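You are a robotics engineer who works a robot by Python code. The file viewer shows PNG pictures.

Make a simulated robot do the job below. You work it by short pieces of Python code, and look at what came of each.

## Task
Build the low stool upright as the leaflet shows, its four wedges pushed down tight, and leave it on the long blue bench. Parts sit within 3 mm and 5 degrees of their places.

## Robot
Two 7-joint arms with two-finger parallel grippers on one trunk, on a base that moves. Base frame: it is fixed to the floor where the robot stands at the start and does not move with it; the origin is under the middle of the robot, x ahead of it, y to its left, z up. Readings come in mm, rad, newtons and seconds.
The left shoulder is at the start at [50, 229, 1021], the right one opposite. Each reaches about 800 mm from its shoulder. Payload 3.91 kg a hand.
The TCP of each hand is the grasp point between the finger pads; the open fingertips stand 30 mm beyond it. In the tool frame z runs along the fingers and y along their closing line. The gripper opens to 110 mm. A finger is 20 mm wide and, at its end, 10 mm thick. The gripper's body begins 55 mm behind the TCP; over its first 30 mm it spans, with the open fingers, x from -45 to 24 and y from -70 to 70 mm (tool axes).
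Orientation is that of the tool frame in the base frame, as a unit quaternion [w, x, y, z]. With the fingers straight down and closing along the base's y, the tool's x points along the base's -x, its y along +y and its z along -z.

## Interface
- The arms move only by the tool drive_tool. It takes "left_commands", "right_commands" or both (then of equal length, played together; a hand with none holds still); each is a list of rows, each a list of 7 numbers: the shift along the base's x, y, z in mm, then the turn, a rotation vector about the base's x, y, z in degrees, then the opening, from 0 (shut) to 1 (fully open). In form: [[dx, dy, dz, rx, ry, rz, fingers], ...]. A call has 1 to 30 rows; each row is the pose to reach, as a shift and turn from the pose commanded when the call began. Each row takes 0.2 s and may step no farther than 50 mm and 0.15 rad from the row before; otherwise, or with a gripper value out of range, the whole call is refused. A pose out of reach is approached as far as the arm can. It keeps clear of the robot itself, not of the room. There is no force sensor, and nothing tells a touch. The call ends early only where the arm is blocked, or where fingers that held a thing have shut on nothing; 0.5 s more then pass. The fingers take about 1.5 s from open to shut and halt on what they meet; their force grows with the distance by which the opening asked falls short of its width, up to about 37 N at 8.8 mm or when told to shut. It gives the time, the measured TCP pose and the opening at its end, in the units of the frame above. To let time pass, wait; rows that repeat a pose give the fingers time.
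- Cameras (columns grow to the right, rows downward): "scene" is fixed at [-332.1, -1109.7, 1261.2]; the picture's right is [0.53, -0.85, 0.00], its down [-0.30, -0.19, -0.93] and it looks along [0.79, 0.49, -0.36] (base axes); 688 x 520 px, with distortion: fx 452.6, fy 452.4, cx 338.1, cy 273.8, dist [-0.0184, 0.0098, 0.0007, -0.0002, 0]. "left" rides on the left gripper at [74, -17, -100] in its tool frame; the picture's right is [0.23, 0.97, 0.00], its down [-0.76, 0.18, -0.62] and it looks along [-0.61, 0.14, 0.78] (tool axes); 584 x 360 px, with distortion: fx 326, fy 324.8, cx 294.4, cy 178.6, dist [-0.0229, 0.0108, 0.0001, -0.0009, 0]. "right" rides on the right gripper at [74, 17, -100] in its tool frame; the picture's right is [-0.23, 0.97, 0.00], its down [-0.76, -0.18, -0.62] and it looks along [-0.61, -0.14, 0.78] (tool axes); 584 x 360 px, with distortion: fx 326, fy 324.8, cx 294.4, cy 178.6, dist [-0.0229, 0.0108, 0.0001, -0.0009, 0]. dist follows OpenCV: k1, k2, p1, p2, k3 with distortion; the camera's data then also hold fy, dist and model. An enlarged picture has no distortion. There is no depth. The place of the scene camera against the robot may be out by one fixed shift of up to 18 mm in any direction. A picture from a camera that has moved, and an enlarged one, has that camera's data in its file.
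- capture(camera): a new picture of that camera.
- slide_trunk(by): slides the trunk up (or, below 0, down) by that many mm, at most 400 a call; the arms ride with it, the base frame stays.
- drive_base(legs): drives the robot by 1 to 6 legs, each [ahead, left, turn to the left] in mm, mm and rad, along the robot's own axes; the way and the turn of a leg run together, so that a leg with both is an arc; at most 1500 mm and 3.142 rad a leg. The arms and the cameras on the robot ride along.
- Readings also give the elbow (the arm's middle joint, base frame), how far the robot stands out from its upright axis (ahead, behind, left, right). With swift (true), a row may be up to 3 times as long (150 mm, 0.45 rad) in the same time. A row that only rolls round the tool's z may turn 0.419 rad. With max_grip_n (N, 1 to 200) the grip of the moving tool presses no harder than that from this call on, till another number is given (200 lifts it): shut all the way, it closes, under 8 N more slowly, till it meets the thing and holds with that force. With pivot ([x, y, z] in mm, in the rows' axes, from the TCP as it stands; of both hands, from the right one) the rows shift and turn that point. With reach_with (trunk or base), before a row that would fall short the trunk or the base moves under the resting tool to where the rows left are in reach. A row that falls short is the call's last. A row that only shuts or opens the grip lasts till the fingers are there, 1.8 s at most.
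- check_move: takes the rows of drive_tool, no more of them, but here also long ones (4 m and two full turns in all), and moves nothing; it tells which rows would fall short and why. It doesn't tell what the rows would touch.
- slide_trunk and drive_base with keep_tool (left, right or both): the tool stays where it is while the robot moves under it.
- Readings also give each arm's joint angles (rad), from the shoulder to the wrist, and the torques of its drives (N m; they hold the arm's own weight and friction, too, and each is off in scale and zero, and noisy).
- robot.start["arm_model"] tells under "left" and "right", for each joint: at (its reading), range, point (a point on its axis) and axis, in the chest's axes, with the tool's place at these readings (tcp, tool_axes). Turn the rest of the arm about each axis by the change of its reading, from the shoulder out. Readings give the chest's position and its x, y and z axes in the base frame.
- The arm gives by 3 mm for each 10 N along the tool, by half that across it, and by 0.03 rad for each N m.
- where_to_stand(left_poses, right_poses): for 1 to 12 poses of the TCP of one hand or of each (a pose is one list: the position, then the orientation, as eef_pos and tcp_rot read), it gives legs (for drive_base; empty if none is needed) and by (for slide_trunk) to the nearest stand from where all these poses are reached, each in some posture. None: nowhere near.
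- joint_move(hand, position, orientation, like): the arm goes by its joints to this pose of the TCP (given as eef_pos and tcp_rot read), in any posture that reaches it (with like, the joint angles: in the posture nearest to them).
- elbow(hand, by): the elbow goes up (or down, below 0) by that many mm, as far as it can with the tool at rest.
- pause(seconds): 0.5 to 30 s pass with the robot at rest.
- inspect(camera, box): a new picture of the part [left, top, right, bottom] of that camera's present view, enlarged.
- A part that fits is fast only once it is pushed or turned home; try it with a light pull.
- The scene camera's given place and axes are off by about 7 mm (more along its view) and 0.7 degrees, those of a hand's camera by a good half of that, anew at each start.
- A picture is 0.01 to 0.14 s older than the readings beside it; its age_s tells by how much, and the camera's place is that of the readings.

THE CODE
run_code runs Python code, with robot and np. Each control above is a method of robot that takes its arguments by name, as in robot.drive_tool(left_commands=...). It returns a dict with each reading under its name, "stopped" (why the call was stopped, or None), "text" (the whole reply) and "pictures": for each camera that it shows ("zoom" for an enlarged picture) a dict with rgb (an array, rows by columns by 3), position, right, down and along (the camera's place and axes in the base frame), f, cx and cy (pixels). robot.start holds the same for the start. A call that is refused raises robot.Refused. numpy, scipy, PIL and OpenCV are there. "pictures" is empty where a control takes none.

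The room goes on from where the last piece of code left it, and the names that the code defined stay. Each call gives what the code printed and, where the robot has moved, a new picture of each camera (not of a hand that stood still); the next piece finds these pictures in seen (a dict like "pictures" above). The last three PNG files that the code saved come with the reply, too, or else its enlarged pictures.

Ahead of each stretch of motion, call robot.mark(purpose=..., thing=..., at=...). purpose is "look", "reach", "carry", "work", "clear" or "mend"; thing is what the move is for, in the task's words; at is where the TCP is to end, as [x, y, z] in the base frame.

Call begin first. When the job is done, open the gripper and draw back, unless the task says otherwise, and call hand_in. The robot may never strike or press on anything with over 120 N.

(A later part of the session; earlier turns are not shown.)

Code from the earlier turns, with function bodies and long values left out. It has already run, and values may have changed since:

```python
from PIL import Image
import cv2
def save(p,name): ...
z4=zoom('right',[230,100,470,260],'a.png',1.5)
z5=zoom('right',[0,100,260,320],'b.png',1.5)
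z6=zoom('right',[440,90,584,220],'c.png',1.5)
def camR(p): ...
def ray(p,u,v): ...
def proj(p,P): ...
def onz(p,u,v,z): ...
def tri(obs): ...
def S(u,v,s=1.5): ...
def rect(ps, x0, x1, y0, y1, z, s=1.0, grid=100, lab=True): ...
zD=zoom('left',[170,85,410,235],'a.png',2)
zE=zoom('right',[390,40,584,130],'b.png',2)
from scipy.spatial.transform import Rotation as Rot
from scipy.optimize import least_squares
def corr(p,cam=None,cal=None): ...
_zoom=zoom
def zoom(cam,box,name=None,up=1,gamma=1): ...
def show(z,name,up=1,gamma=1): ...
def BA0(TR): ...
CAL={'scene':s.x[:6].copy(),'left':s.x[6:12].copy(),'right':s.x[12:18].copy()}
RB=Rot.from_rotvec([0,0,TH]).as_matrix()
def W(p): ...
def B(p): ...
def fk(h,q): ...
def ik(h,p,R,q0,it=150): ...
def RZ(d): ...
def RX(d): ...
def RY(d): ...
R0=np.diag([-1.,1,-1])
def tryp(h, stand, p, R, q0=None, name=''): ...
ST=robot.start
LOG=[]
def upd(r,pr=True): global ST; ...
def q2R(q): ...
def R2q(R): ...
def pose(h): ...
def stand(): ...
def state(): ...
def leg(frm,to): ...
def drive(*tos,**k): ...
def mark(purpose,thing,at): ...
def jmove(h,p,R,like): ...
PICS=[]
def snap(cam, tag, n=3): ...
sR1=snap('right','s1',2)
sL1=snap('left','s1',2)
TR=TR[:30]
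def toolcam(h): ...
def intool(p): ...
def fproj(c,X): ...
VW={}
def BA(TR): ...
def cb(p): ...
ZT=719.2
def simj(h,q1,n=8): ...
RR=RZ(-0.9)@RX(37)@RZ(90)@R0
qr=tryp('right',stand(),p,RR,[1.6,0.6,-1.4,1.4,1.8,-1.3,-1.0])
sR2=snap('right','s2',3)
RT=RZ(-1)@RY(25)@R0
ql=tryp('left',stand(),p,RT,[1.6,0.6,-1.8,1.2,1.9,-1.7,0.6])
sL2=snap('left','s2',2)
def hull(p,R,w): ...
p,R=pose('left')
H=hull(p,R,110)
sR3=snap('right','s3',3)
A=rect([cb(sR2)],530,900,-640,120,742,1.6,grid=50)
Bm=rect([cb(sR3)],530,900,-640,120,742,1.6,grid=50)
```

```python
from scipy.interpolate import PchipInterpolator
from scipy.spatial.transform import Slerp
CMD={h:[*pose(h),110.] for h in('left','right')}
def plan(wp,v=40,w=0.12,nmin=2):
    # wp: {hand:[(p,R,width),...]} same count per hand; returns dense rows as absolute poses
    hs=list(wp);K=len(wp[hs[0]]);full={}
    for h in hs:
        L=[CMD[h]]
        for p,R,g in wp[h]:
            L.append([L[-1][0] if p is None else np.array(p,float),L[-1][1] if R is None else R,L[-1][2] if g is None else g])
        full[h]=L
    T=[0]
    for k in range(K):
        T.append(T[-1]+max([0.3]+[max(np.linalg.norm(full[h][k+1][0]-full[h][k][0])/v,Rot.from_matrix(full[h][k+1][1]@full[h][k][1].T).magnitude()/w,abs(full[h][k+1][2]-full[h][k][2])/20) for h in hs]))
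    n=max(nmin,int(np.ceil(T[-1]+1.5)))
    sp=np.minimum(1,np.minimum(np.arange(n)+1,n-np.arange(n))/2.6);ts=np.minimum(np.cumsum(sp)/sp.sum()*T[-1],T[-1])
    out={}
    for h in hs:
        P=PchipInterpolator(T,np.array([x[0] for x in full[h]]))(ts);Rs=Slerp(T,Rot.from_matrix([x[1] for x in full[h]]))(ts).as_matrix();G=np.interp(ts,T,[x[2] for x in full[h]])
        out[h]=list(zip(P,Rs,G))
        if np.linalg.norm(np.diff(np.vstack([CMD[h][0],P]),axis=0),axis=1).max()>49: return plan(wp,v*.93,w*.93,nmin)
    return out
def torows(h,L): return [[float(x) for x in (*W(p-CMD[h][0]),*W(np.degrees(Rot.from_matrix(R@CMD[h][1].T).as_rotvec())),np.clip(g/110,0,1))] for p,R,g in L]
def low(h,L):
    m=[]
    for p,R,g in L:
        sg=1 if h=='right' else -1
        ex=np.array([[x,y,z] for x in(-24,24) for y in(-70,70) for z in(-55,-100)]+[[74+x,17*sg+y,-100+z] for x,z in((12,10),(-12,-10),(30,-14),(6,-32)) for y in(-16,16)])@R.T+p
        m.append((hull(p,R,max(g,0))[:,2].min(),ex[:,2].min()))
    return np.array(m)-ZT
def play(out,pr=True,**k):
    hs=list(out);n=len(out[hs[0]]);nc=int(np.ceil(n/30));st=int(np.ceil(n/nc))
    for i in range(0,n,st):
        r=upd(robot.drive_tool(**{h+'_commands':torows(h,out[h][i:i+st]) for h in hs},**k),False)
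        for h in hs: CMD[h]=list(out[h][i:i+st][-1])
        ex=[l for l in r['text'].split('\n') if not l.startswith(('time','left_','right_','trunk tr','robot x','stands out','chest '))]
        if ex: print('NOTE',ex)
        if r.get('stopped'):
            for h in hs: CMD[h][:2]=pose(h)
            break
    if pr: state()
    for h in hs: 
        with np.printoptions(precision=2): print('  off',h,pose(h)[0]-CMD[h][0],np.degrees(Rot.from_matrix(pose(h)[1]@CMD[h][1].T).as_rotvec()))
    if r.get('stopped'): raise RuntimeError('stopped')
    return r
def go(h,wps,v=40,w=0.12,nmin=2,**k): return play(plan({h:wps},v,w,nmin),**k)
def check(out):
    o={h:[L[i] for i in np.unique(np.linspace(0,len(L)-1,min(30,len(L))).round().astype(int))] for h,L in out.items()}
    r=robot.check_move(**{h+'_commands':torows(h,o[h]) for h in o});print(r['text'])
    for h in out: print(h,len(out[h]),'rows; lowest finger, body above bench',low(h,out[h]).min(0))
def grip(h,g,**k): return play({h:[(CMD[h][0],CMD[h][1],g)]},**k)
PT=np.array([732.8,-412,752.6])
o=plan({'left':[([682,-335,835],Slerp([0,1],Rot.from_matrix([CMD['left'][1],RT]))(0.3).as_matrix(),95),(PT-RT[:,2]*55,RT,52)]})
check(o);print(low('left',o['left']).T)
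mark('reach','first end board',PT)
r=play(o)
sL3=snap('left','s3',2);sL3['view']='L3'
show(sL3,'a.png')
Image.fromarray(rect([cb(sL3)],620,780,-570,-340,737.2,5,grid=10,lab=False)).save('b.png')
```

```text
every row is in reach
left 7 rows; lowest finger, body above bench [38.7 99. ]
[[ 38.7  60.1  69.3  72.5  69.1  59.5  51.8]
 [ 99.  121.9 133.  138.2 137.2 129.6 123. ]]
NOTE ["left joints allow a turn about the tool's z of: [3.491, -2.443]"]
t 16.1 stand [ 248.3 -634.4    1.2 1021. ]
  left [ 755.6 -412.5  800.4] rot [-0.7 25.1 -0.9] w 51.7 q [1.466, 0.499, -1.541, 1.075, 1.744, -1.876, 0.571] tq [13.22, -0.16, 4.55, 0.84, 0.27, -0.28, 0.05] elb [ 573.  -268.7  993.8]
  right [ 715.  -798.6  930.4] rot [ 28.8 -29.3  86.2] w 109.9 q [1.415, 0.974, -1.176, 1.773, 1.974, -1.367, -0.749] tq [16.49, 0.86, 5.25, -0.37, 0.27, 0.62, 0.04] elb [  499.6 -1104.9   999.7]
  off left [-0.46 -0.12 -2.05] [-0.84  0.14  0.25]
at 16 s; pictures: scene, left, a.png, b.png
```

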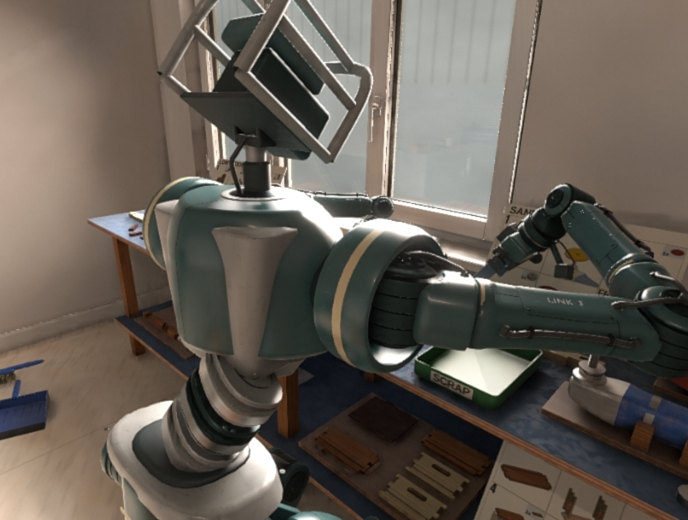

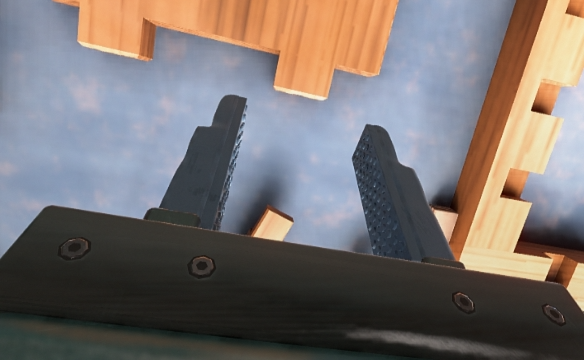

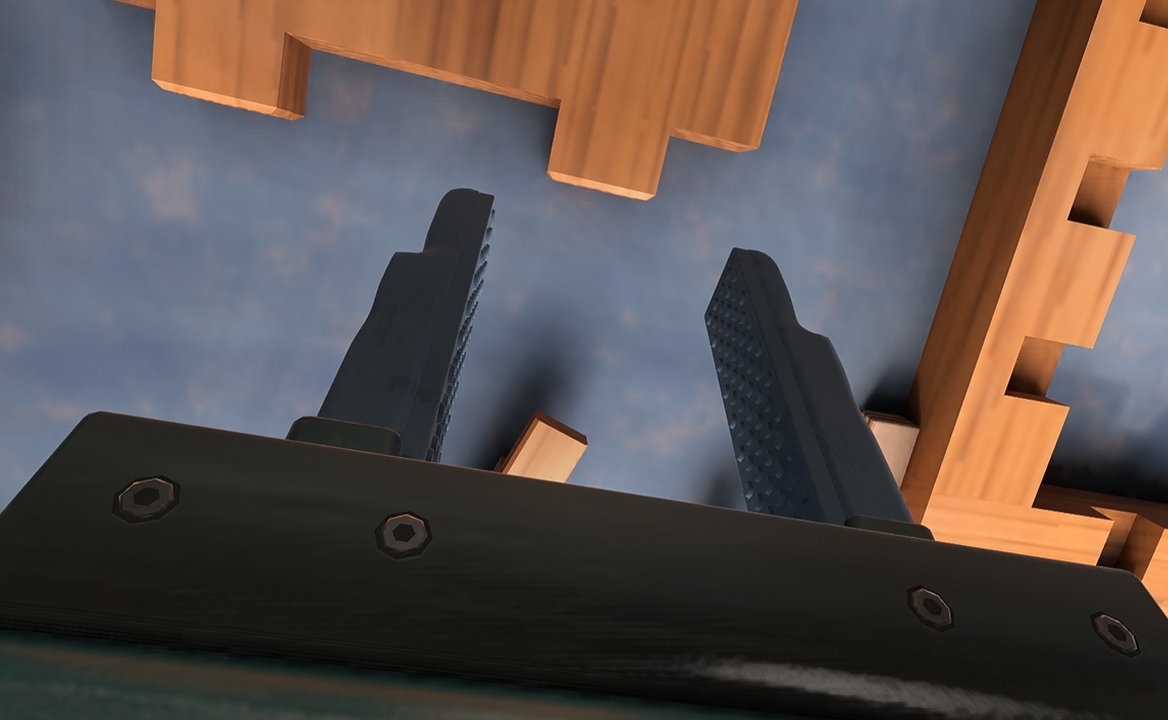

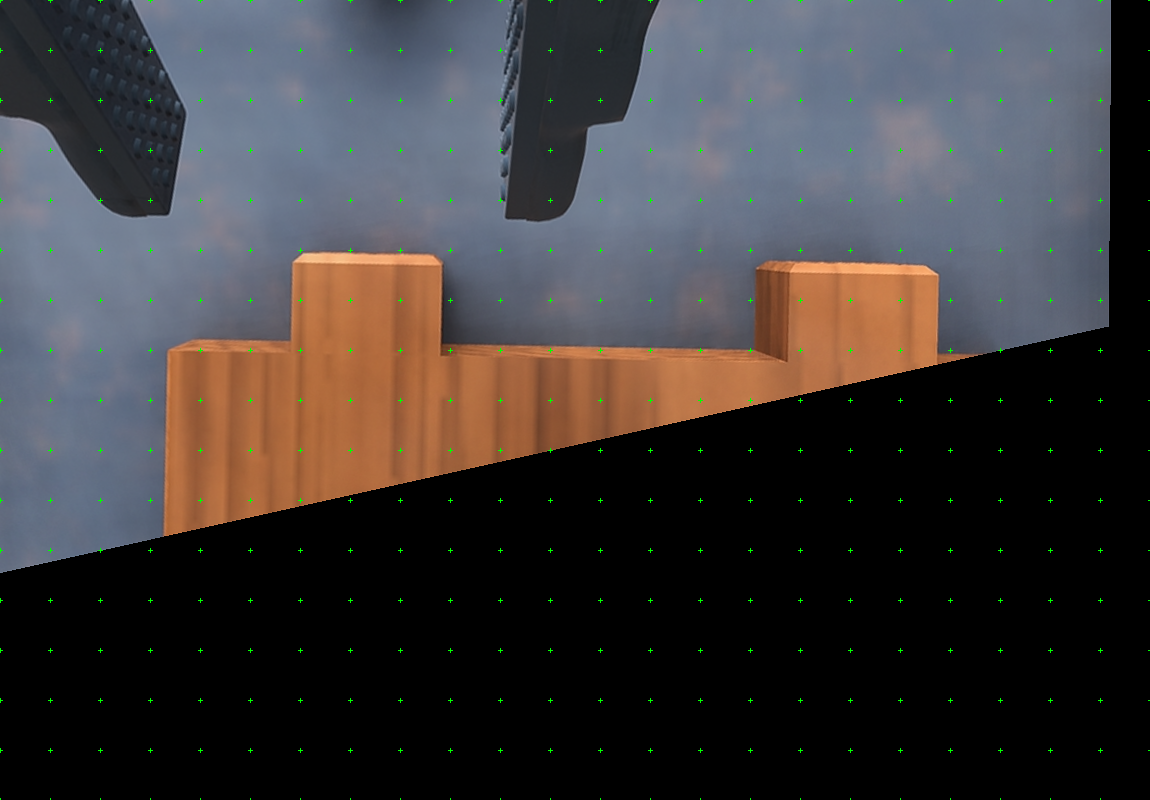

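```python
def fkw(st,h):
    x,y,t=st['robot x, y, heading'];A=np.array(st['chest axes']).T;U,_,V=np.linalg.svd(A);C=U@V
    P,Q,_,_=fk(h,st[h+'_joint angles']);return C@P+np.array(st['chest position']),C@Q
with np.printoptions(precision=2):
  for p in PICS:
    h=p['cam'];st=p['st'];P=np.array(st[h+'_eef_pos']);R=q2R(st[h+'_tcp_rot']);Pf,Rf=fkw(st,h)
    Rc=camR(p).T@camR(toolcam(h))
    print(h,p['tag'],'cam in tool',R.T@(p['position']-P),np.degrees(Rot.from_matrix(R.T@Rc).as_rotvec()),'| tcp-fk',P-Pf,np.degrees(Rot.from_matrix(R@Rf.T).as_rotvec()),st['chest position'],st['robot x, y, heading'],st['trunk travel left (down, up)'])
```

```text
right start cam in tool [ 74.16  18.45 -98.8 ] [0.06 0.06 0.1 ] | tcp-fk [ 0.65 -1.04  2.04] [-0.04  0.05  0.1 ] [-0.9, 0.3, 1020.2] [-1.9, 0.6, 0.0] [-241.0, 262.0]
left start cam in tool [ 74.5  -16.1  -99.93] [ 0.15 -0.06  0.  ] | tcp-fk [ 0.97 -0.2   0.76] [ 0.12 -0.05 -0.03] [-0.9, 0.3, 1020.2] [-1.9, 0.6, 0.0] [-241.0, 262.0]
right s1 cam in tool [  72.58   15.92 -100.8 ] [ 0.03 -0.02 -0.  ] | tcp-fk [-0.15 -0.8  -0.44] [-0.02  0.07 -0.04] [111.8, -673.4, 1021.0] [113.5, -675.4, -0.191] [-241.0, 262.0]
left s1 cam in tool [ 74.42 -18.16 -99.28] [-0.09  0.05 -0.03] | tcp-fk [ 0.85 -0.6   0.2 ] [-0.12 -0.02 -0.06] [111.8, -673.4, 1021.0] [113.5, -675.4, -0.191] [-241.0, 262.0]
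right s2 cam in tool [  74.56   16.8  -100.6 ] [-0.03  0.01 -0.07] | tcp-fk [-0.58 -0.18  0.23] [-0.04 -0.01  0.04] [112.0, -673.5, 1021.1] [113.5, -675.5, -0.191] [-241.0, 262.0]
left s2 cam in tool [ 73.69 -17.17 -98.58] [-0.04  0.16 -0.02] | tcp-fk [ 0.26  1.98 -0.29] [ 0.02 -0.15 -0.01] [110.9, -673.1, 1022.2] [110.9, -672.2, -0.189] [-242.0, 261.0]
right s3 cam in tool [ 74.37  18.05 -99.96] [ 0.06  0.16 -0.02] | tcp-fk [0.95 1.06 0.37] [ 0.05 -0.07  0.01] [110.9, -673.1, 1022.2] [110.9, -672.2, -0.189] [-242.0, 261.0]
left s3 cam in tool [  72.46  -16.75 -100.18] [ 0.05  0.03 -0.02] | tcp-fk [-0.65 -0.98  0.22] [-0.04 -0.02 -0.08] [111.8, -673.7, 1021.0] [111.0, -672.2, -0.189] [-242.0, 261.0]
at 16 s; pictures: none, as the robot has not moved
```

```python
LOG.insert(0,{k:v for k,v in robot.start.items() if k!='pictures'})
def same(a,b):
    d=np.abs(np.array(a['robot x, y, heading'])-b['robot x, y, heading'])
    return d[0]<.8 and d[1]<.8 and d[2]<.0015 and a['trunk travel left (down, up)']==b['trunk travel left (down, up)']
def chest(st):
    L=[s for s in LOG if same(s,st)] or [st]
    A=np.mean([np.array(s['chest axes']).T for s in L],0);U,_,V=np.linalg.svd(A);C=U@V
    E=[];seen_={}
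    for s in L:
        for h in('left','right','chest'):
            P=np.array(s['chest position' if h=='chest' else h+'_eef_pos'])
            if h in seen_ and np.abs(P-seen_[h]).max()<.35: continue
            seen_[h]=P;E.append(P if h=='chest' else P-C@fk(h,s[h+'_joint angles'])[0])
    E=np.array(E);m=np.median(E,0);k=np.abs(E-m).max(1)<2.0
    return E[k].mean(0),C
def bestw(h,st=None):
    st=st or ST;c,C=chest(st);P,Q,_,_=fk(h,st[h+'_joint angles']);U,_,V=np.linalg.svd(C@Q);return C@P+c,U@V
def rawpose(h): return B(ST[h+'_eef_pos']),RB.T@q2R(ST[h+'_tcp_rot'])
def pose(h,st=None):
    P,R=bestw(h,st);return B(P),RB.T@R
def refix(p):
    if p['cam']=='scene': return p
    p.setdefault('raw',{k:p[k] for k in('position','right','down','along')})
    P,R=bestw(p['cam'],p['st']);t=toolcam(p['cam']);p['position']=P+R@t['position']
    for k in('right','down','along'): p[k]=R@t[k]
    return p
for z in [z4,z5,z6,zE,zD]: z['st']=LOG[0];refix(z)
for p in PICS: refix(p)
_snap=snap
def snap(cam,tag,n=2): return refix(_snap(cam,tag,n))
def zoom(cam,box,name=None,up=1,gamma=1):
    z=_zoom(cam,box); z['cam']=cam; z['st']=ST; refix(z)
    if name: show(z,name,up,gamma)
    return z
TR[30]['obs']+=[(sL2,441,346),(sL3,671,128)]
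TR[31]['obs']+=[(sL2,374,306),(sL3,560,100),(sR2,988,351)]
TR[18]['obs']+=[(sL2,501,380),(sL3,759,149),(sR2,997,389)]
TR[32]['obs']+=[(sL2,483,183),(sR2,1090,351)]
TR[33]['obs']+=[(sL2,411,149),(sR2,1091,328)]
TR[19]['obs']+=[(sR2,804,444)]
TR[37]['obs']+=[(sR2,460,158)]
TR[38]['obs']+=[(sR2,774,189),(sL2,43,264)]
TR[16]['obs']+=[(sR2,1218,401)]
TR.append(dict(obs=[(sR1,776,55),(sL3,285,32),(sR2,979,291)],pl='end'))
TR.append(dict(obs=[(sR1,722,65),(sL2,189,197),(sR2,972,258)],pl='end'))
TR.append(dict(obs=[(sL2,285,87),(sR2,1095,272)],pl='end'))
TR.append(dict(obs=[(sL2,239,4),(sR2,1143,228)],pl='end'))
TIPS=[(sR1,110,[(1,-1,349,279),(-1,-1,384,345),(1,1,849,173),(-1,1,849,255)]),(sL1,109.9,[(1,-1,352,165),(-1,-1,352,248),(1,1,856,274),(-1,1,817,338)]),(sL3,51.7,[(1,-1,494,196),(1,1,733,248),(-1,1,704,318)])]
DIST=[(30,39,100,0.15),(31,40,100,0.15),(32,41,90,0.15)]
def BA(TR):
    pls=sorted({t['pl'] for t in TR if 'pl' in t}); vs=sorted({p['view'] for t in TR for p,_,_ in t['obs'] if 'view' in p})
    X0=[np.array(t['known'],float) if 'known' in t else tri([(corr(p),u,v) for p,u,v in t['obs']])[0] for t in TR]
    h0=[np.mean([x[2] for x,t in zip(X0,TR) if t.get('pl')==n]) for n in pls]
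    n1=18+6*len(vs);n2=n1+len(pls);G={}
    for i,t in enumerate(TR):
        for p,u,w in t['obs']: G.setdefault(id(p),(p,[],[]));G[id(p)][1].append(i);G[id(p)][2].append((u,w))
    def f(v):
        cal={'scene':v[:6],'left':v[6:12],'right':v[12:18]};nu=v[18:n1].reshape(-1,6);h=v[n1:n2];hw,gp,tz=v[n2:n2+3];X=v[n2+3:].reshape(-1,3)
        r=[v[:3]/10,v[3:6]/0.5,v[6:9]/2.5,v[9:12]/0.3,v[12:15]/2.5,v[15:18]/0.3,(nu/[.35,.35,.35,.04,.04,.04]).ravel(),[gp/1,(tz-30)/.4]]
        for p,I,UV in G.values():
            d=cal[p['cam']]+(nu[vs.index(p['view'])] if 'view' in p else 0)
            r.append((fproj(corr(p,cal={p['cam']:d}),X[I])-UV).ravel()/0.8)
        for p,g,L in TIPS:
            L=np.array(L,float)
            r.append((fproj(corr(intool(p),cal=cal),np.c_[L[:,0]*hw,L[:,1]*(g/2+gp),np.full(len(L),tz)])-L[:,2:]).ravel()/2)
        for t,x in zip(TR,X):
            if 'known' in t: r.append((x-t['known'])/t['ks'])
            if 'pl' in t: r.append([(x[2]-h[pls.index(t['pl'])])/0.2])
        for i,j,d,sg in DIST: r.append([(np.linalg.norm(X[i]-X[j])-d)/sg])
        return np.concatenate(r)
    s=least_squares(f,np.concatenate([CAL['scene'],CAL['left'],CAL['right'],np.zeros(6*len(vs)),h0,[9,0,30],np.ravel(X0)]),loss='soft_l1',f_scale=2)
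    sd=np.sqrt(np.diag(np.linalg.inv(s.jac.T@s.jac)));X=s.x[n2+3:].reshape(-1,3)
    with np.printoptions(precision=2):
        print(s.x[:18].reshape(3,6),'\n',sd[:18].reshape(3,6),'\n',vs,'\n',s.x[18:n1].reshape(-1,6),pls,s.x[n1:n2+3],sd[n1:n2+3],np.sqrt(np.mean(s.fun**2)),np.abs(s.fun).max())
        print([round(np.linalg.norm(X[i]-X[j]),2) for i,j in((30,39),(31,40),(32,41),(5,6),(0,5),(30,31),(32,33))])
    CAL.update({'scene':s.x[:6].copy(),'left':s.x[6:12].copy(),'right':s.x[12:18].copy()})
    VW.update({k:d for k,d in zip(vs,s.x[18:n1].reshape(-1,6))})
    return X
D0=DIST;DIST=[];X=BA(TR)
DIST=D0;X=BA(TR);print(B(X)[30:])
print(pose('left'),CMD['left'])
```

```text
[[-6.8  16.1   7.3  -0.44  0.16 -0.83]
 [-2.84 -0.97  1.38 -0.64 -0.33 -0.25]
 [-0.77 -0.46  0.92  0.08 -0.21 -0.1 ]] 
 [[1.54 1.27 1.55 0.06 0.07 0.04]
 [0.3  0.37 0.7  0.1  0.09 0.08]
 [0.3  0.38 0.64 0.07 0.05 0.06]] 
 ['L0', 'L1', 'L2', 'L3', 'R0', 'R1', 'R2'] 
 [[ 0.01  0.05 -0.06 -0.01  0.    0.01]
 [-0.37  0.16  0.01 -0.01 -0.02 -0.02]
 [ 1.45 -0.06 -0.07  0.    0.02  0.01]
 [ 0.04 -0.01  0.04  0.    0.   -0.  ]
 [-0.08  0.05  0.05  0.03  0.01 -0.  ]
 [-0.26 -0.09  0.03  0.   -0.03  0.01]
 [-0.1   0.18  0.01 -0.03 -0.01 -0.01]] ['end', 'frame', 'sh'] [739.94 745.58 231.5    9.79   1.    29.71] [0.51 0.62 1.34 0.16 0.25 0.4 ] 0.8071932231926288 8.320701827535508
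[np.float64(377.22), np.float64(295.4), np.float64(109.68), np.float64(179.04), np.float64(130.02), np.float64(30.43), np.float64(30.33)]
[[-6.81 17.74  9.37 -0.34  0.16 -0.84]
 [-2.62 -1.3   1.97 -0.7  -0.46 -0.29]
 [-0.78 -0.55  1.24  0.03 -0.21 -0.09]] 
 [[1.81 1.46 1.81 0.06 0.08 0.05]
 [0.31 0.38 0.77 0.1  0.09 0.08]
 [0.3  0.39 0.69 0.07 0.05 0.06]] 
 ['L0', 'L1', 'L2', 'L3', 'R0', 'R1', 'R2'] 
 [[-0.03  0.09 -0.08 -0.02 -0.01  0.01]
 [-0.88  0.29 -0.15 -0.01 -0.04 -0.04]
 [ 0.27 -0.21 -0.06  0.02  0.02  0.01]
 [ 0.08 -0.44  0.21  0.01  0.01  0.  ]
 [-0.44  0.24 -0.1   0.02 -0.01  0.  ]
 [-0.1  -0.18  0.    0.01 -0.01  0.01]
 [ 0.03  0.42  0.22 -0.05  0.   -0.01]] ['end', 'frame', 'sh'] [741.12 746.57 234.69   9.77   0.86  29.78] [0.54 0.67 1.38 0.16 0.27 0.39] 38.40028545070164 423.18758628051603
[np.float64(100.25), np.float64(100.24), np.float64(107.07), np.float64(178.86), np.float64(129.79), np.float64(30.2), np.float64(29.32)]
[[ 708.  -398.   741.4]
 [ 707.5 -428.2  741.3]
 [ 653.6 -402.7  740.9]
 [ 652.6 -432.   741.2]
 [ 829.3 -294.1  746.6]
 [ 595.2 -174.9  735.5]
 [ 808.6  -78.5  734.2]
 [ 863.1 -663.8  740.4]
 [ 770.2 -611.3  742.8]
 [ 746.1 -450.4  817.9]
 [ 742.6 -477.6  821.1]
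 [ 705.7 -496.2  741.1]
 [ 705.7 -527.8  741.1]
 [ 651.4 -491.1  741.1]
 [ 631.2 -521.2  741.1]]
(array([ 755.7, -411.3,  801.1]), array([[-0.9,  0. , -0.4],
       [ 0. ,  1. , -0. ],
       [ 0.4, -0. , -0.9]])) [array([ 756. , -412.4,  802.4]), array([[-0.9,  0. , -0.4],
       [ 0. ,  1. ,  0. ],
       [ 0.4, -0. , -0.9]]), np.float64(52.0)]
at 16 s; pictures: none, as the robot has not moved
```

```python
DIST=[(30,41,100,0.15),(31,42,100,0.15),(32,43,90,0.15)]
X=BA(TR)
def outl(TR,X,th=2.0):
    for i,(t,x) in enumerate(zip(TR,X)):
        for p,u,v in t['obs']:
            e=fproj(cb(p),B(x))[0]-[u,v]
            if np.abs(e).max()>th: print(i,p['cam'],p.get('view'),round(u),round(v),e)
outl(TR,X);print(B(X)[30:])
```

```text
[[-6.75 16.04  7.18 -0.45  0.16 -0.83]
 [-2.85 -0.92  1.25 -0.63 -0.32 -0.25]
 [-0.77 -0.45  0.84  0.08 -0.21 -0.1 ]] 
 [[1.54 1.27 1.53 0.06 0.07 0.04]
 [0.3  0.36 0.65 0.1  0.08 0.08]
 [0.3  0.37 0.62 0.07 0.05 0.06]] 
 ['L0', 'L1', 'L2', 'L3', 'R0', 'R1', 'R2'] 
 [[ 0.01  0.05 -0.06 -0.01  0.01  0.01]
 [-0.33  0.17  0.03 -0.01 -0.01 -0.02]
 [ 1.49 -0.07 -0.08  0.01  0.02  0.01]
 [ 0.03  0.    0.02 -0.    0.   -0.  ]
 [-0.06  0.02  0.06  0.03  0.01 -0.  ]
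 [-0.29 -0.07  0.04  0.   -0.03  0.  ]
 [-0.09  0.17  0.   -0.03 -0.01 -0.01]] ['end', 'frame', 'sh'] [739.92 745.55 231.44   9.79   1.04  29.71] [0.51 0.61 1.33 0.16 0.24 0.4 ] 0.805593069264024 8.316265065509185
[np.float64(377.27), np.float64(295.42), np.float64(109.84), np.float64(179.05), np.float64(130.03), np.float64(30.47), np.float64(30.41)]
17 scene None 328 134 [-0.5  2.2]
17 right R0 430 247 [-0.   6.7]
18 right R0 30 184 [ 2.9 -1.2]
33 scene None 588 384 [ 2.2 -0. ]
34 left L1 401 386 [ 0.1 -2.2]
[[ 708.1 -397.2  740. ]
 [ 707.5 -427.7  739.9]
 [ 653.  -401.   739.9]
 [ 652.4 -431.4  740. ]
 [ 829.9 -293.3  745.6]
 [ 594.4 -173.8  735.9]
 [ 807.5  -77.3  734.9]
 [ 863.3 -664.3  739.7]
 [ 770.5 -611.4  741.6]
 [ 665.3 -655.2 1011.9]
 [ 662.9 -534.8 1011.6]
 [ 706.  -497.2  740. ]
 [ 705.6 -527.7  739.9]
 [ 651.1 -490.9  739.9]
 [ 630.7 -521.   740. ]]
at 16 s; pictures: none, as the robot has not moved
```

```python
ZT=721.8
def sync(*hs):
    for h in hs: CMD[h][:2]=pose(h)
sync('left')
RT=RZ(-1.15)@RY(25)@R0;PT=np.array([731.4,-412.9,755.2])
mark('reach','first end board',PT)
r=go('left',[(PT,RT,44)],v=25)
sL4=snap('left','s4',2);show(sL4,'a.png')
zz=zoom('right',[270,70,400,150],'b.png',1.5,0.8)
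```

```text
NOTE ["left joints allow a turn about the tool's z of: [3.491, -2.443]"]
t 17.5 stand [ 248.3 -634.4    1.2 1021. ]
  left [ 731.4 -414.9  756.2] rot [ 0.3 24.8 -1.2] w 44.0 q [1.382, 0.548, -1.553, 1.204, 1.7, -1.792, 0.632] tq [12.87, -0.46, 4.59, 0.23, 0.35, -0.32, 0.01] elb [ 556.7 -258.3  968.6]
  right [ 714.8 -797.6  930.4] rot [ 28.7 -29.3  86.2] w 109.9 q [1.415, 0.974, -1.176, 1.773, 1.974, -1.367, -0.749] tq [16.58, 0.45, 4.91, -0.32, 0.29, 0.67, 0.09] elb [  499.6 -1104.9   999.7]
  off left [-0.03 -2.01  0.97] [ 0.07 -0.2  -0.07]
at 18 s; pictures: scene, left, a.png, b.png
```

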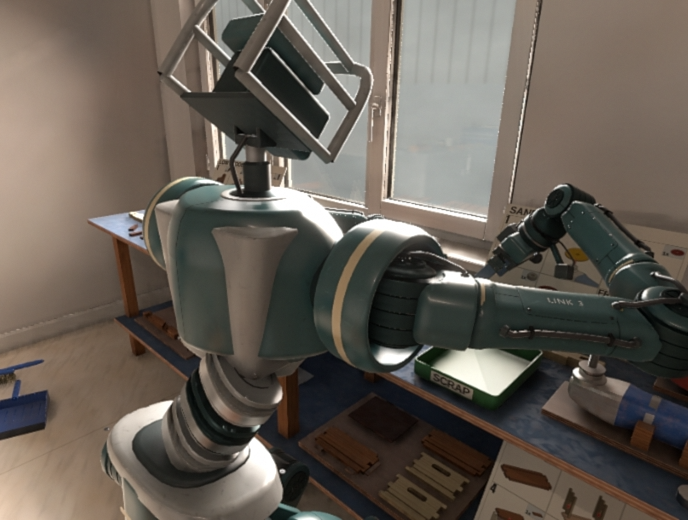

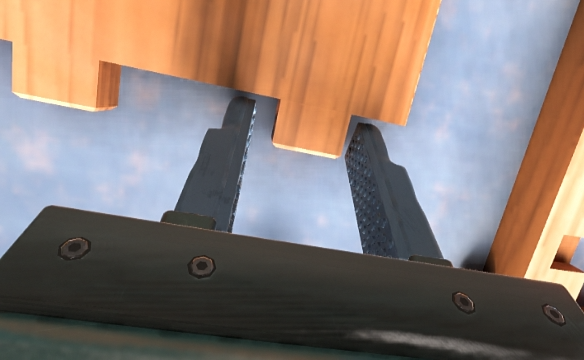

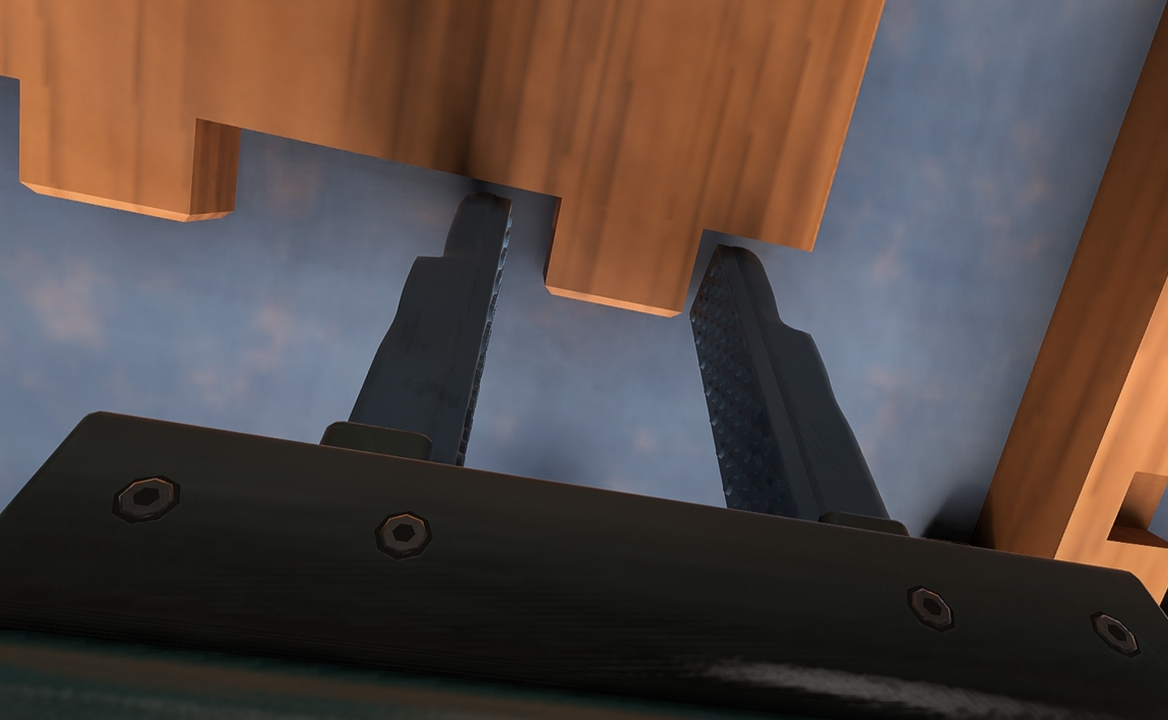

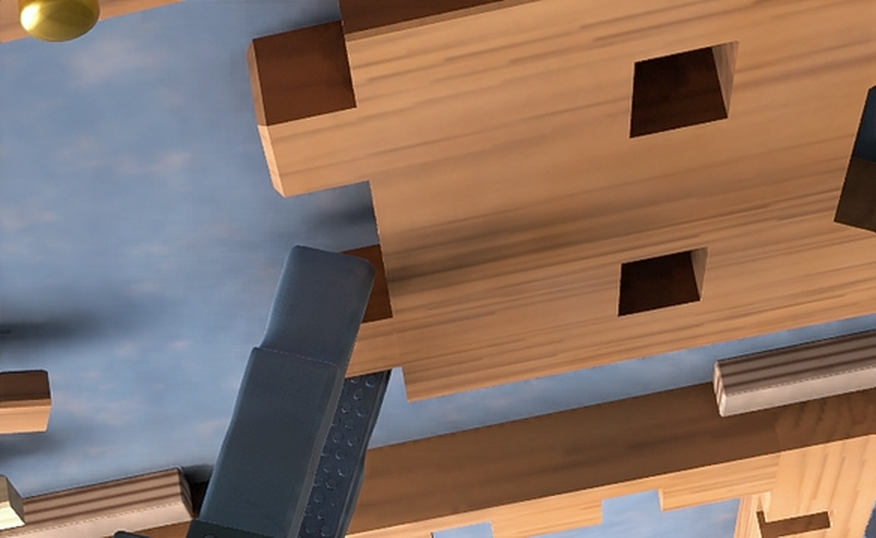

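```python
r=play({'left':[(CMD['left'][0]+[0,1.6,-1],RT,36),(CMD['left'][0]+[0,1.6,-1],RT,0)]})
def T(p,R): 
    M=np.eye(4);M[:3,:3]=R;M[:3,3]=p;return M
def pr_(M): return M[:3,3].copy(),M[:3,:3].copy()
inv=np.linalg.inv
def ap(M,P): return np.array(P,float)@M[:3,:3].T+M[:3,3]
Rl=RZ(-1.15)@RY(90)@RZ(90)
E0=T(np.array([706.8,-462.45,ZT+9])-Rl[:,2]*130,Rl);print(E0)
GL=inv(T(*pose('left')))@E0
ENDC=np.array([[x,y,z] for x in(-90,90) for y in(-9,9) for z in(0,130)])
def hand(E,G): return pr_(E@inv(G))
sl=Slerp([0,1],Rot.from_matrix([Rl,np.eye(3)]))
def Ec(c,f): R=sl(f).as_matrix();return T(np.array(c)-R[:,2]*65,R)
Es=[Ec([643,-460,ZT+35],0.05),Ec([655,-450,ZT+112],0.5),Ec([665,-445,ZT+105],0.85),Ec([667,-445,ZT+65+12],1)]
o=plan({'left':[(*hand(E,GL),0) for E in Es]},w=0.125)
check(o);print(np.array([ap(T(p,R)@GL,ENDC)[:,2].min()-ZT for p,R,g in o['left']]))
```

```text
NOTE ["left joints allow a turn about the tool's z of: [3.491, -2.443]"]
t 18.2 stand [ 248.3 -634.4    1.2 1020.9]
  left [ 731.4 -412.7  755.5] rot [ 0.4 24.8 -1.2] w 29.6 q [1.381, 0.552, -1.553, 1.204, 1.698, -1.792, 0.628] tq [11.96, -0.95, 4.31, 0.29, 0.27, -0.28, 0.04] elb [ 563.9 -253.6  972.4]
  right [ 714.9 -797.6  930.2] rot [ 28.7 -29.3  86.2] w 109.9 q [1.415, 0.974, -1.176, 1.773, 1.974, -1.367, -0.749] tq [16.5, 0.36, 5.23, -0.71, 0.3, 0.67, 0.09] elb [  499.6 -1104.9   999.7]
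  off left [-0.   -1.37  1.29] [ 0.11 -0.2  -0.07]
[[   0.    -0.     1.   576.8]
 [   1.     0.    -0.  -459.8]
 [  -0.     1.     0.   730.8]
 [   0.     0.     0.     1. ]]
every row is in reach
left 19 rows; lowest finger, body above bench [15.1 86. ]
[ 8.2 19.1 26.3 31.7 35.5 37.6 38.2 37.3 34.8 31.2 28.3 26.3 25.3 25.  25.5 25.6 20.5 14.7 12. ]
at 18 s; pictures: scene, left
```

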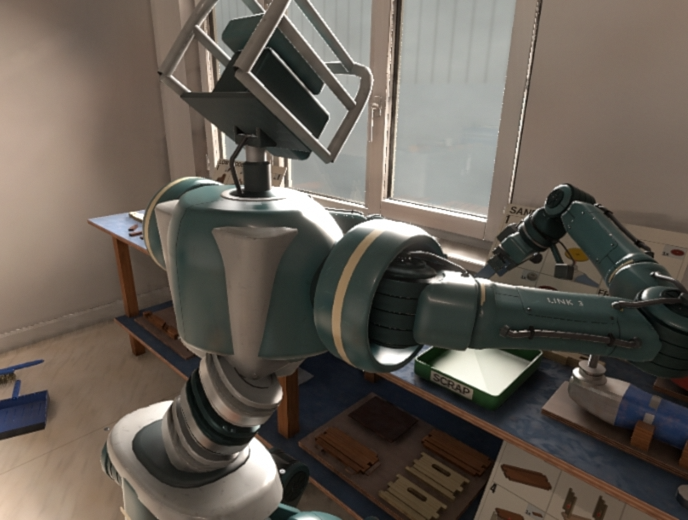

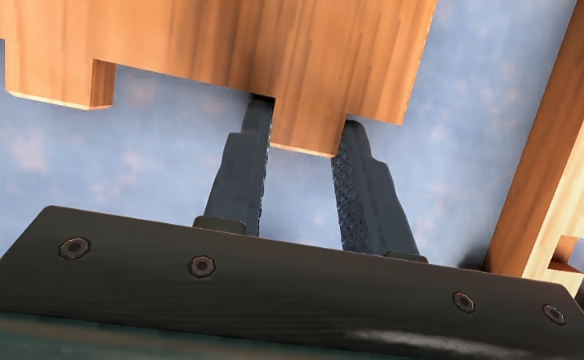

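```python
sL5=snap('left','s5',2)
mark('carry','first end board',o['left'][-1][0]-[0,0,12])
r=play(o)
sL6=snap('left','s6',2);sR6=snap('right','s6',3)
def loop(P): return [(P[i],P[(i+1)%len(P)]) for i in range(len(P))]
OUT=[(-90,0),(-55,0),(-30,25),(30,25),(55,0),(90,0),(90,130),(65,130),(65,148),(35,148),(35,130),(-35,130),(-35,148),(-65,148),(-65,130),(-90,130)]
def mort(sx,y,c=0.25): return [np.array([sx*45+dx*(15+c),y,65+dz*(10+c)]) for dx,dz in((-1,-1),(1,-1),(1,1),(-1,1))]
def endface(y): return loop([np.array([x,y,z],float) for x,z in OUT])+loop(mort(-1,y))+loop(mort(1,y))
def draw(p,items,name=None,gamma=1,crop=None,up=1,flip=False):
    c=cb(p);im=((np.asarray(p['rgb'])/255.)**gamma*255).astype(np.uint8)
    x0=y0=0
    if crop: x0,y0,x1,y1=crop;im=im[y0:y1,x0:x1]
    im=cv2.resize(im,None,fx=up,fy=up,interpolation=cv2.INTER_CUBIC)
    for k,(M,segs) in enumerate(items):
        for a,b in segs:
            P=ap(M,np.linspace(a,b,12));P=P[(P-c['position'])@c['along']>25]
            if len(P)<2: continue
            uv=((fproj(c,P[[0,-1]])-[x0,y0]+.5)*up-.5)*16
            cv2.line(im,tuple(int(x) for x in uv[0]),tuple(int(x) for x in uv[1]),[(0,255,0),(255,0,255),(0,255,255),(255,255,0)][k%4],1,cv2.LINE_AA,4)
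    if flip: im=im[::-1,::-1]
    if name: Image.fromarray(im).save(name)
    return im
E1=T(*pose('left'))@GL
Image.fromarray(np.vstack([draw(sL5,[(E0,endface(9))])[:400],draw(sL6,[(E1,endface(9))])[:400]])).save('a.png')
draw(sR6,[(E1,endface(-9))],'b.png',0.7,(800,200,1400,800),1.6);print(E1)
```

```text
NOTE ["left joints allow a turn about the tool's z of: [1.92, -4.538]"]
t 22.5 stand [ 248.3 -634.4    1.2 1018.7]
  left [ 718.8 -421.   892.9] rot [-50.7 -51.2 -78.9] w 29.6 q [0.981, 1.037, -0.915, 1.597, 2.347, -1.244, -1.258] tq [9.96, 4.79, 6.62, 1.3, 1.69, 0.17, 0.16] elb [ 435.  -142.2  934.4]
  right [ 714.6 -797.1  932.8] rot [ 28.7 -29.2  86.2] w 109.9 q [1.421, 0.972, -1.175, 1.772, 1.977, -1.372, -0.745] tq [16.58, 0.43, 5.38, -0.49, 0.26, 0.64, 0.06] elb [  497.4 -1104.    995.4]
  off left [ 1.58 -0.66  5.51] [-0.39 -0.08  0.28]
[[   1.    -0.    -0.   668.9]
 [   0.     1.     0.  -446.9]
 [   0.    -0.     1.   739.4]
 [   0.     0.     0.     1. ]]
at 22 s; pictures: scene, left, a.png, b.png
```

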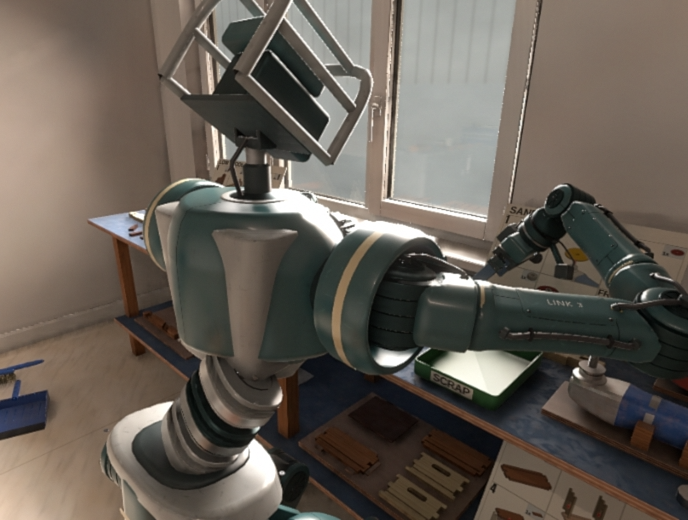

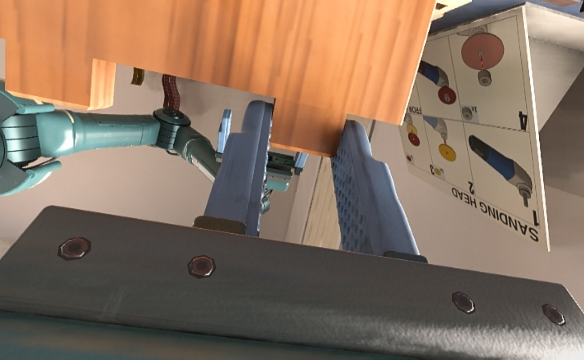

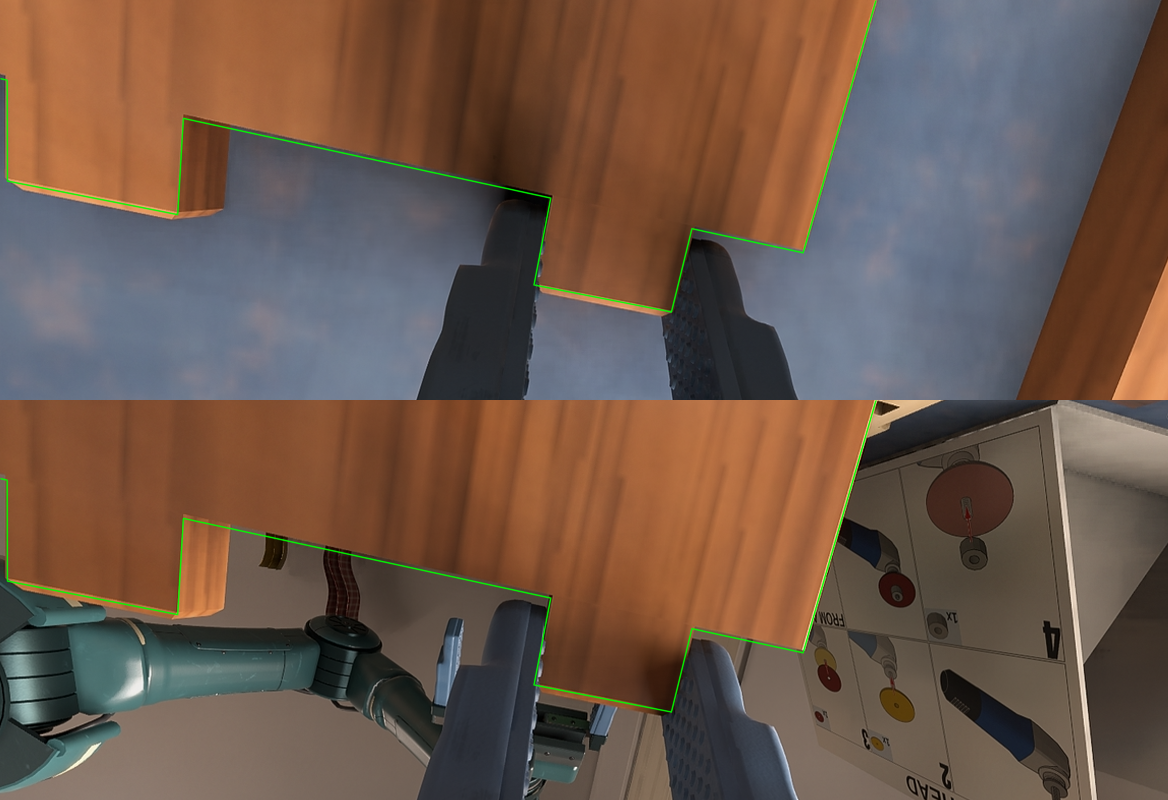

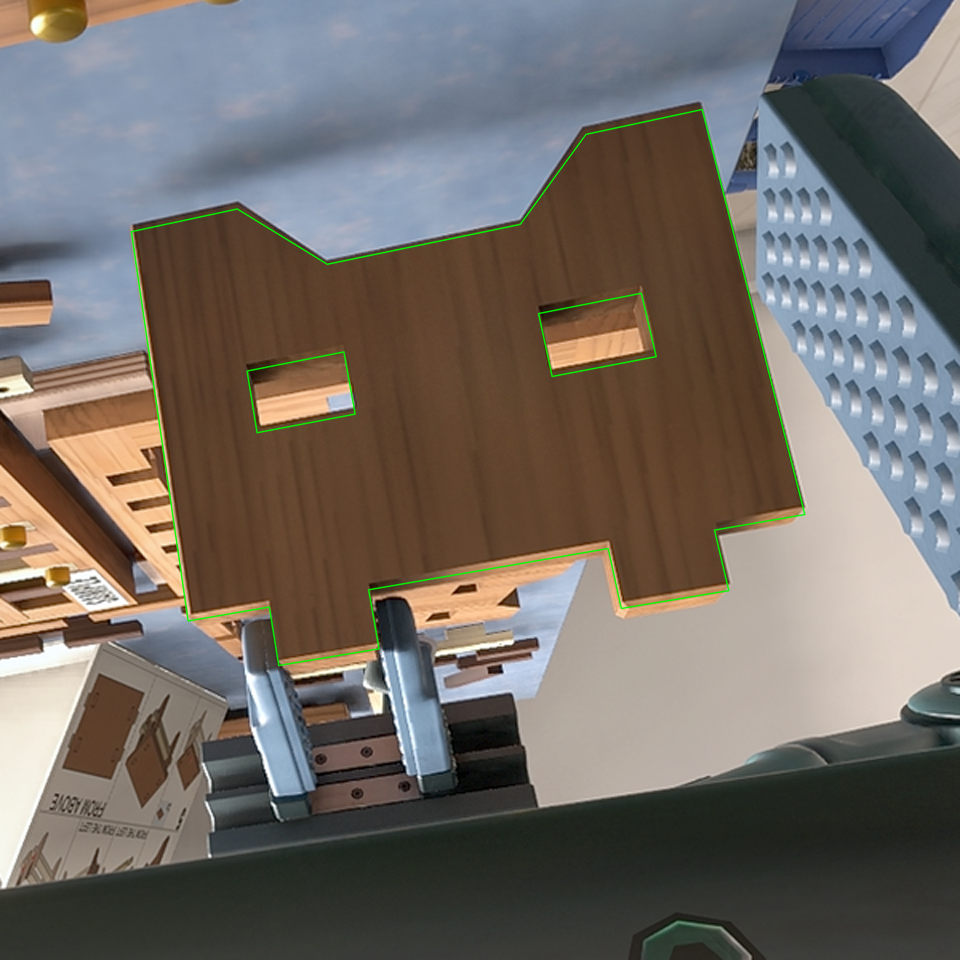

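```python
def same(a,b):
    d=np.abs(np.array(a['robot x, y, heading'])-b['robot x, y, heading'])
    return d[0]<.8 and d[1]<.8 and d[2]<.0015
def chest(st):
    L=[s for s in LOG if same(s,st)] or [st]
    A=np.mean([np.array(s['chest axes']).T for s in L],0);U,_,V=np.linalg.svd(A);C=U@V
    def est(L):
        E=[];seen_={}
        for s in L:
            for h in('left','right','chest'):
                P=np.array(s['chest position' if h=='chest' else h+'_eef_pos'])
                if h in seen_ and np.abs(P-seen_[h]).max()<.35: continue
                seen_[h]=P;E.append(P if h=='chest' else P-C@fk(h,s[h+'_joint angles'])[0])
        E=np.array(E);m=np.median(E,0);k=np.abs(E-m)<2.0
        return (E*k).sum(0)/np.maximum(k.sum(0),1) if k.any(0).all() else m
    c=est(L);c[2]=est([s for s in L if np.abs(np.array(s['chest position'])-st['chest position']).max()<.35] or [st])[2]
    return c,C
print(r['text']);state();print(rawpose('left')[0],rawpose('right')[0],CMD['left'][0])
for s in LOG: print(s['time'],s['chest position'],np.array(s['left_eef_pos'])-bestw('left',s)[0],np.array(s['right_eef_pos'])-bestw('right',s)[0],s['right_eef_pos'])
```

```text
time: 22.5
left_eef_pos: [615.3, -561.6, 889.8]
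left_tcp_rot: [0.344, 0.652, 0.531, -0.419]
left_grip_width: 29.6
left_joint angles: [0.981, 1.037, -0.915, 1.597, 2.347, -1.244, -1.258]
left_joint torques: [9.96, 4.79, 6.62, 1.3, 1.69, 0.17, 0.16]
left_elbow: [395.9, -229.5, 934.4]
right_eef_pos: [533.4, -929.9, 930.4]
right_tcp_rot: [0.249, -0.594, 0.739, 0.198]
right_grip_width: 109.9
right_joint angles: [1.421, 0.972, -1.175, 1.772, 1.977, -1.372, -0.745]
right_joint torques: [16.58, 0.43, 5.38, -0.49, 0.26, 0.64, 0.06]
right_elbow: [257.0, -1183.3, 995.4]
left joints allow a turn about the tool's z of: [1.92, -4.538]
trunk travel left (down, up): [-242.0, 261.0]
robot x, y, heading: [111.0, -672.2, -0.189]
stands out: [533.0, 295.0, 557.0, 545.0]
chest position: [113.6, -673.5, 1018.7]
chest axes: [[0.9824, -0.187, -0.0001], [0.187, 0.9824, -0.0001], [0.0001, 0.0, 1.0]]
t 22.5 stand [ 248.3 -634.4    1.2 1018.7]
  left [ 719. -421.  890.] rot [-50.7 -51.2 -78.9] w 29.6 q [0.981, 1.037, -0.915, 1.597, 2.347, -1.244, -1.258] tq [9.96, 4.79, 6.62, 1.3, 1.69, 0.17, 0.16] elb [ 435.  -142.2  934.4]
  right [ 714.8 -797.2  929.9] rot [ 28.7 -29.2  86.2] w 109.9 q [1.421, 0.972, -1.175, 1.772, 1.977, -1.372, -0.745] tq [16.58, 0.43, 5.38, -0.49, 0.26, 0.64, 0.06] elb [  497.4 -1104.    995.4]
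[ 718.6 -421.4  889.8] [ 715.1 -798.7  930.4] [ 717.3 -420.3  887.4]
0.0 [-0.9, 0.3, 1020.2] [ 0.4  0.2 -0.2] [ 0.1 -0.6  1.1] [414.9, 33.5, 1043.1]
6.5 [111.8, -673.4, 1021.0] [ 0.8 -0.2  0.2] [-0.2 -0.4 -0.4] [525.7, -719.8, 1041.5]
11.3 [112.0, -673.5, 1021.1] [ 1.  -0.3  0.1] [-0.5  0.1  0.2] [532.1, -930.8, 929.5]
14.1 [110.9, -673.1, 1022.2] [-0.4  1.4 -0.6] [0.1 0.7 0.8] [533.3, -926.8, 931.5]
16.1 [111.8, -673.7, 1021.0] [-0.6 -1.5 -0.4] [-0.4 -0.9  0.6] [533.3, -929.8, 930.4]
17.5 [111.8, -673.7, 1021.0] [0.3 1.8 1.1] [-0.4 -1.   0.7] [533.3, -929.9, 930.5]
18.2 [111.8, -673.6, 1020.9] [ 0.4 -0.  -0.7] [-0.4 -0.9  0.7] [533.3, -929.8, 930.5]
22.5 [113.6, -673.5, 1018.7] [-0.5 -0.3 -0.2] [-0.1 -1.5  0.5] [533.4, -929.9, 930.4]
at 22 s; pictures: none, as the robot has not moved
```

```python
sync('left')
E2=T([668,-446,ZT-0.2],np.eye(3));p,R=hand(E2,GL)
mark('carry','first end board',p)
r=go('left',[(p,R,0)],v=8)
sR7=snap('right','s7',3)
draw(sR7,[(T(*pose('left'))@GL,endface(-9))],'b.png',0.7,(800,200,1400,800),1.6);print((T(*pose('left'))@GL)[:3,3])
```

```text
NOTE ["left joints allow a turn about the tool's z of: [1.92, -4.538]"]
t 23.7 stand [ 248.3 -634.4    1.2 1018.7]
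  left [ 717.7 -422.3  874.9] rot [-50.6 -50.6 -79.6] w 29.6 q [0.956, 1.028, -0.92, 1.59, 2.332, -1.243, -1.286] tq [10.59, 4.99, 5.95, 1.48, 1.47, 0.13, 0.1] elb [ 439.1 -143.3  931.1]
  right [ 714.9 -797.2  930. ] rot [ 28.7 -29.2  86.2] w 109.9 q [1.421, 0.972, -1.175, 1.772, 1.977, -1.372, -0.745] tq [16.33, 0.48, 5.17, -0.51, 0.26, 0.62, 0.08] elb [  497.4 -1104.    995.4]
  off left [-0.58 -1.03 -0.31] [ 0.18 -0.1  -0.37]
[ 667.5 -446.2  721.1]
at 24 s; pictures: scene, left, b.png
```

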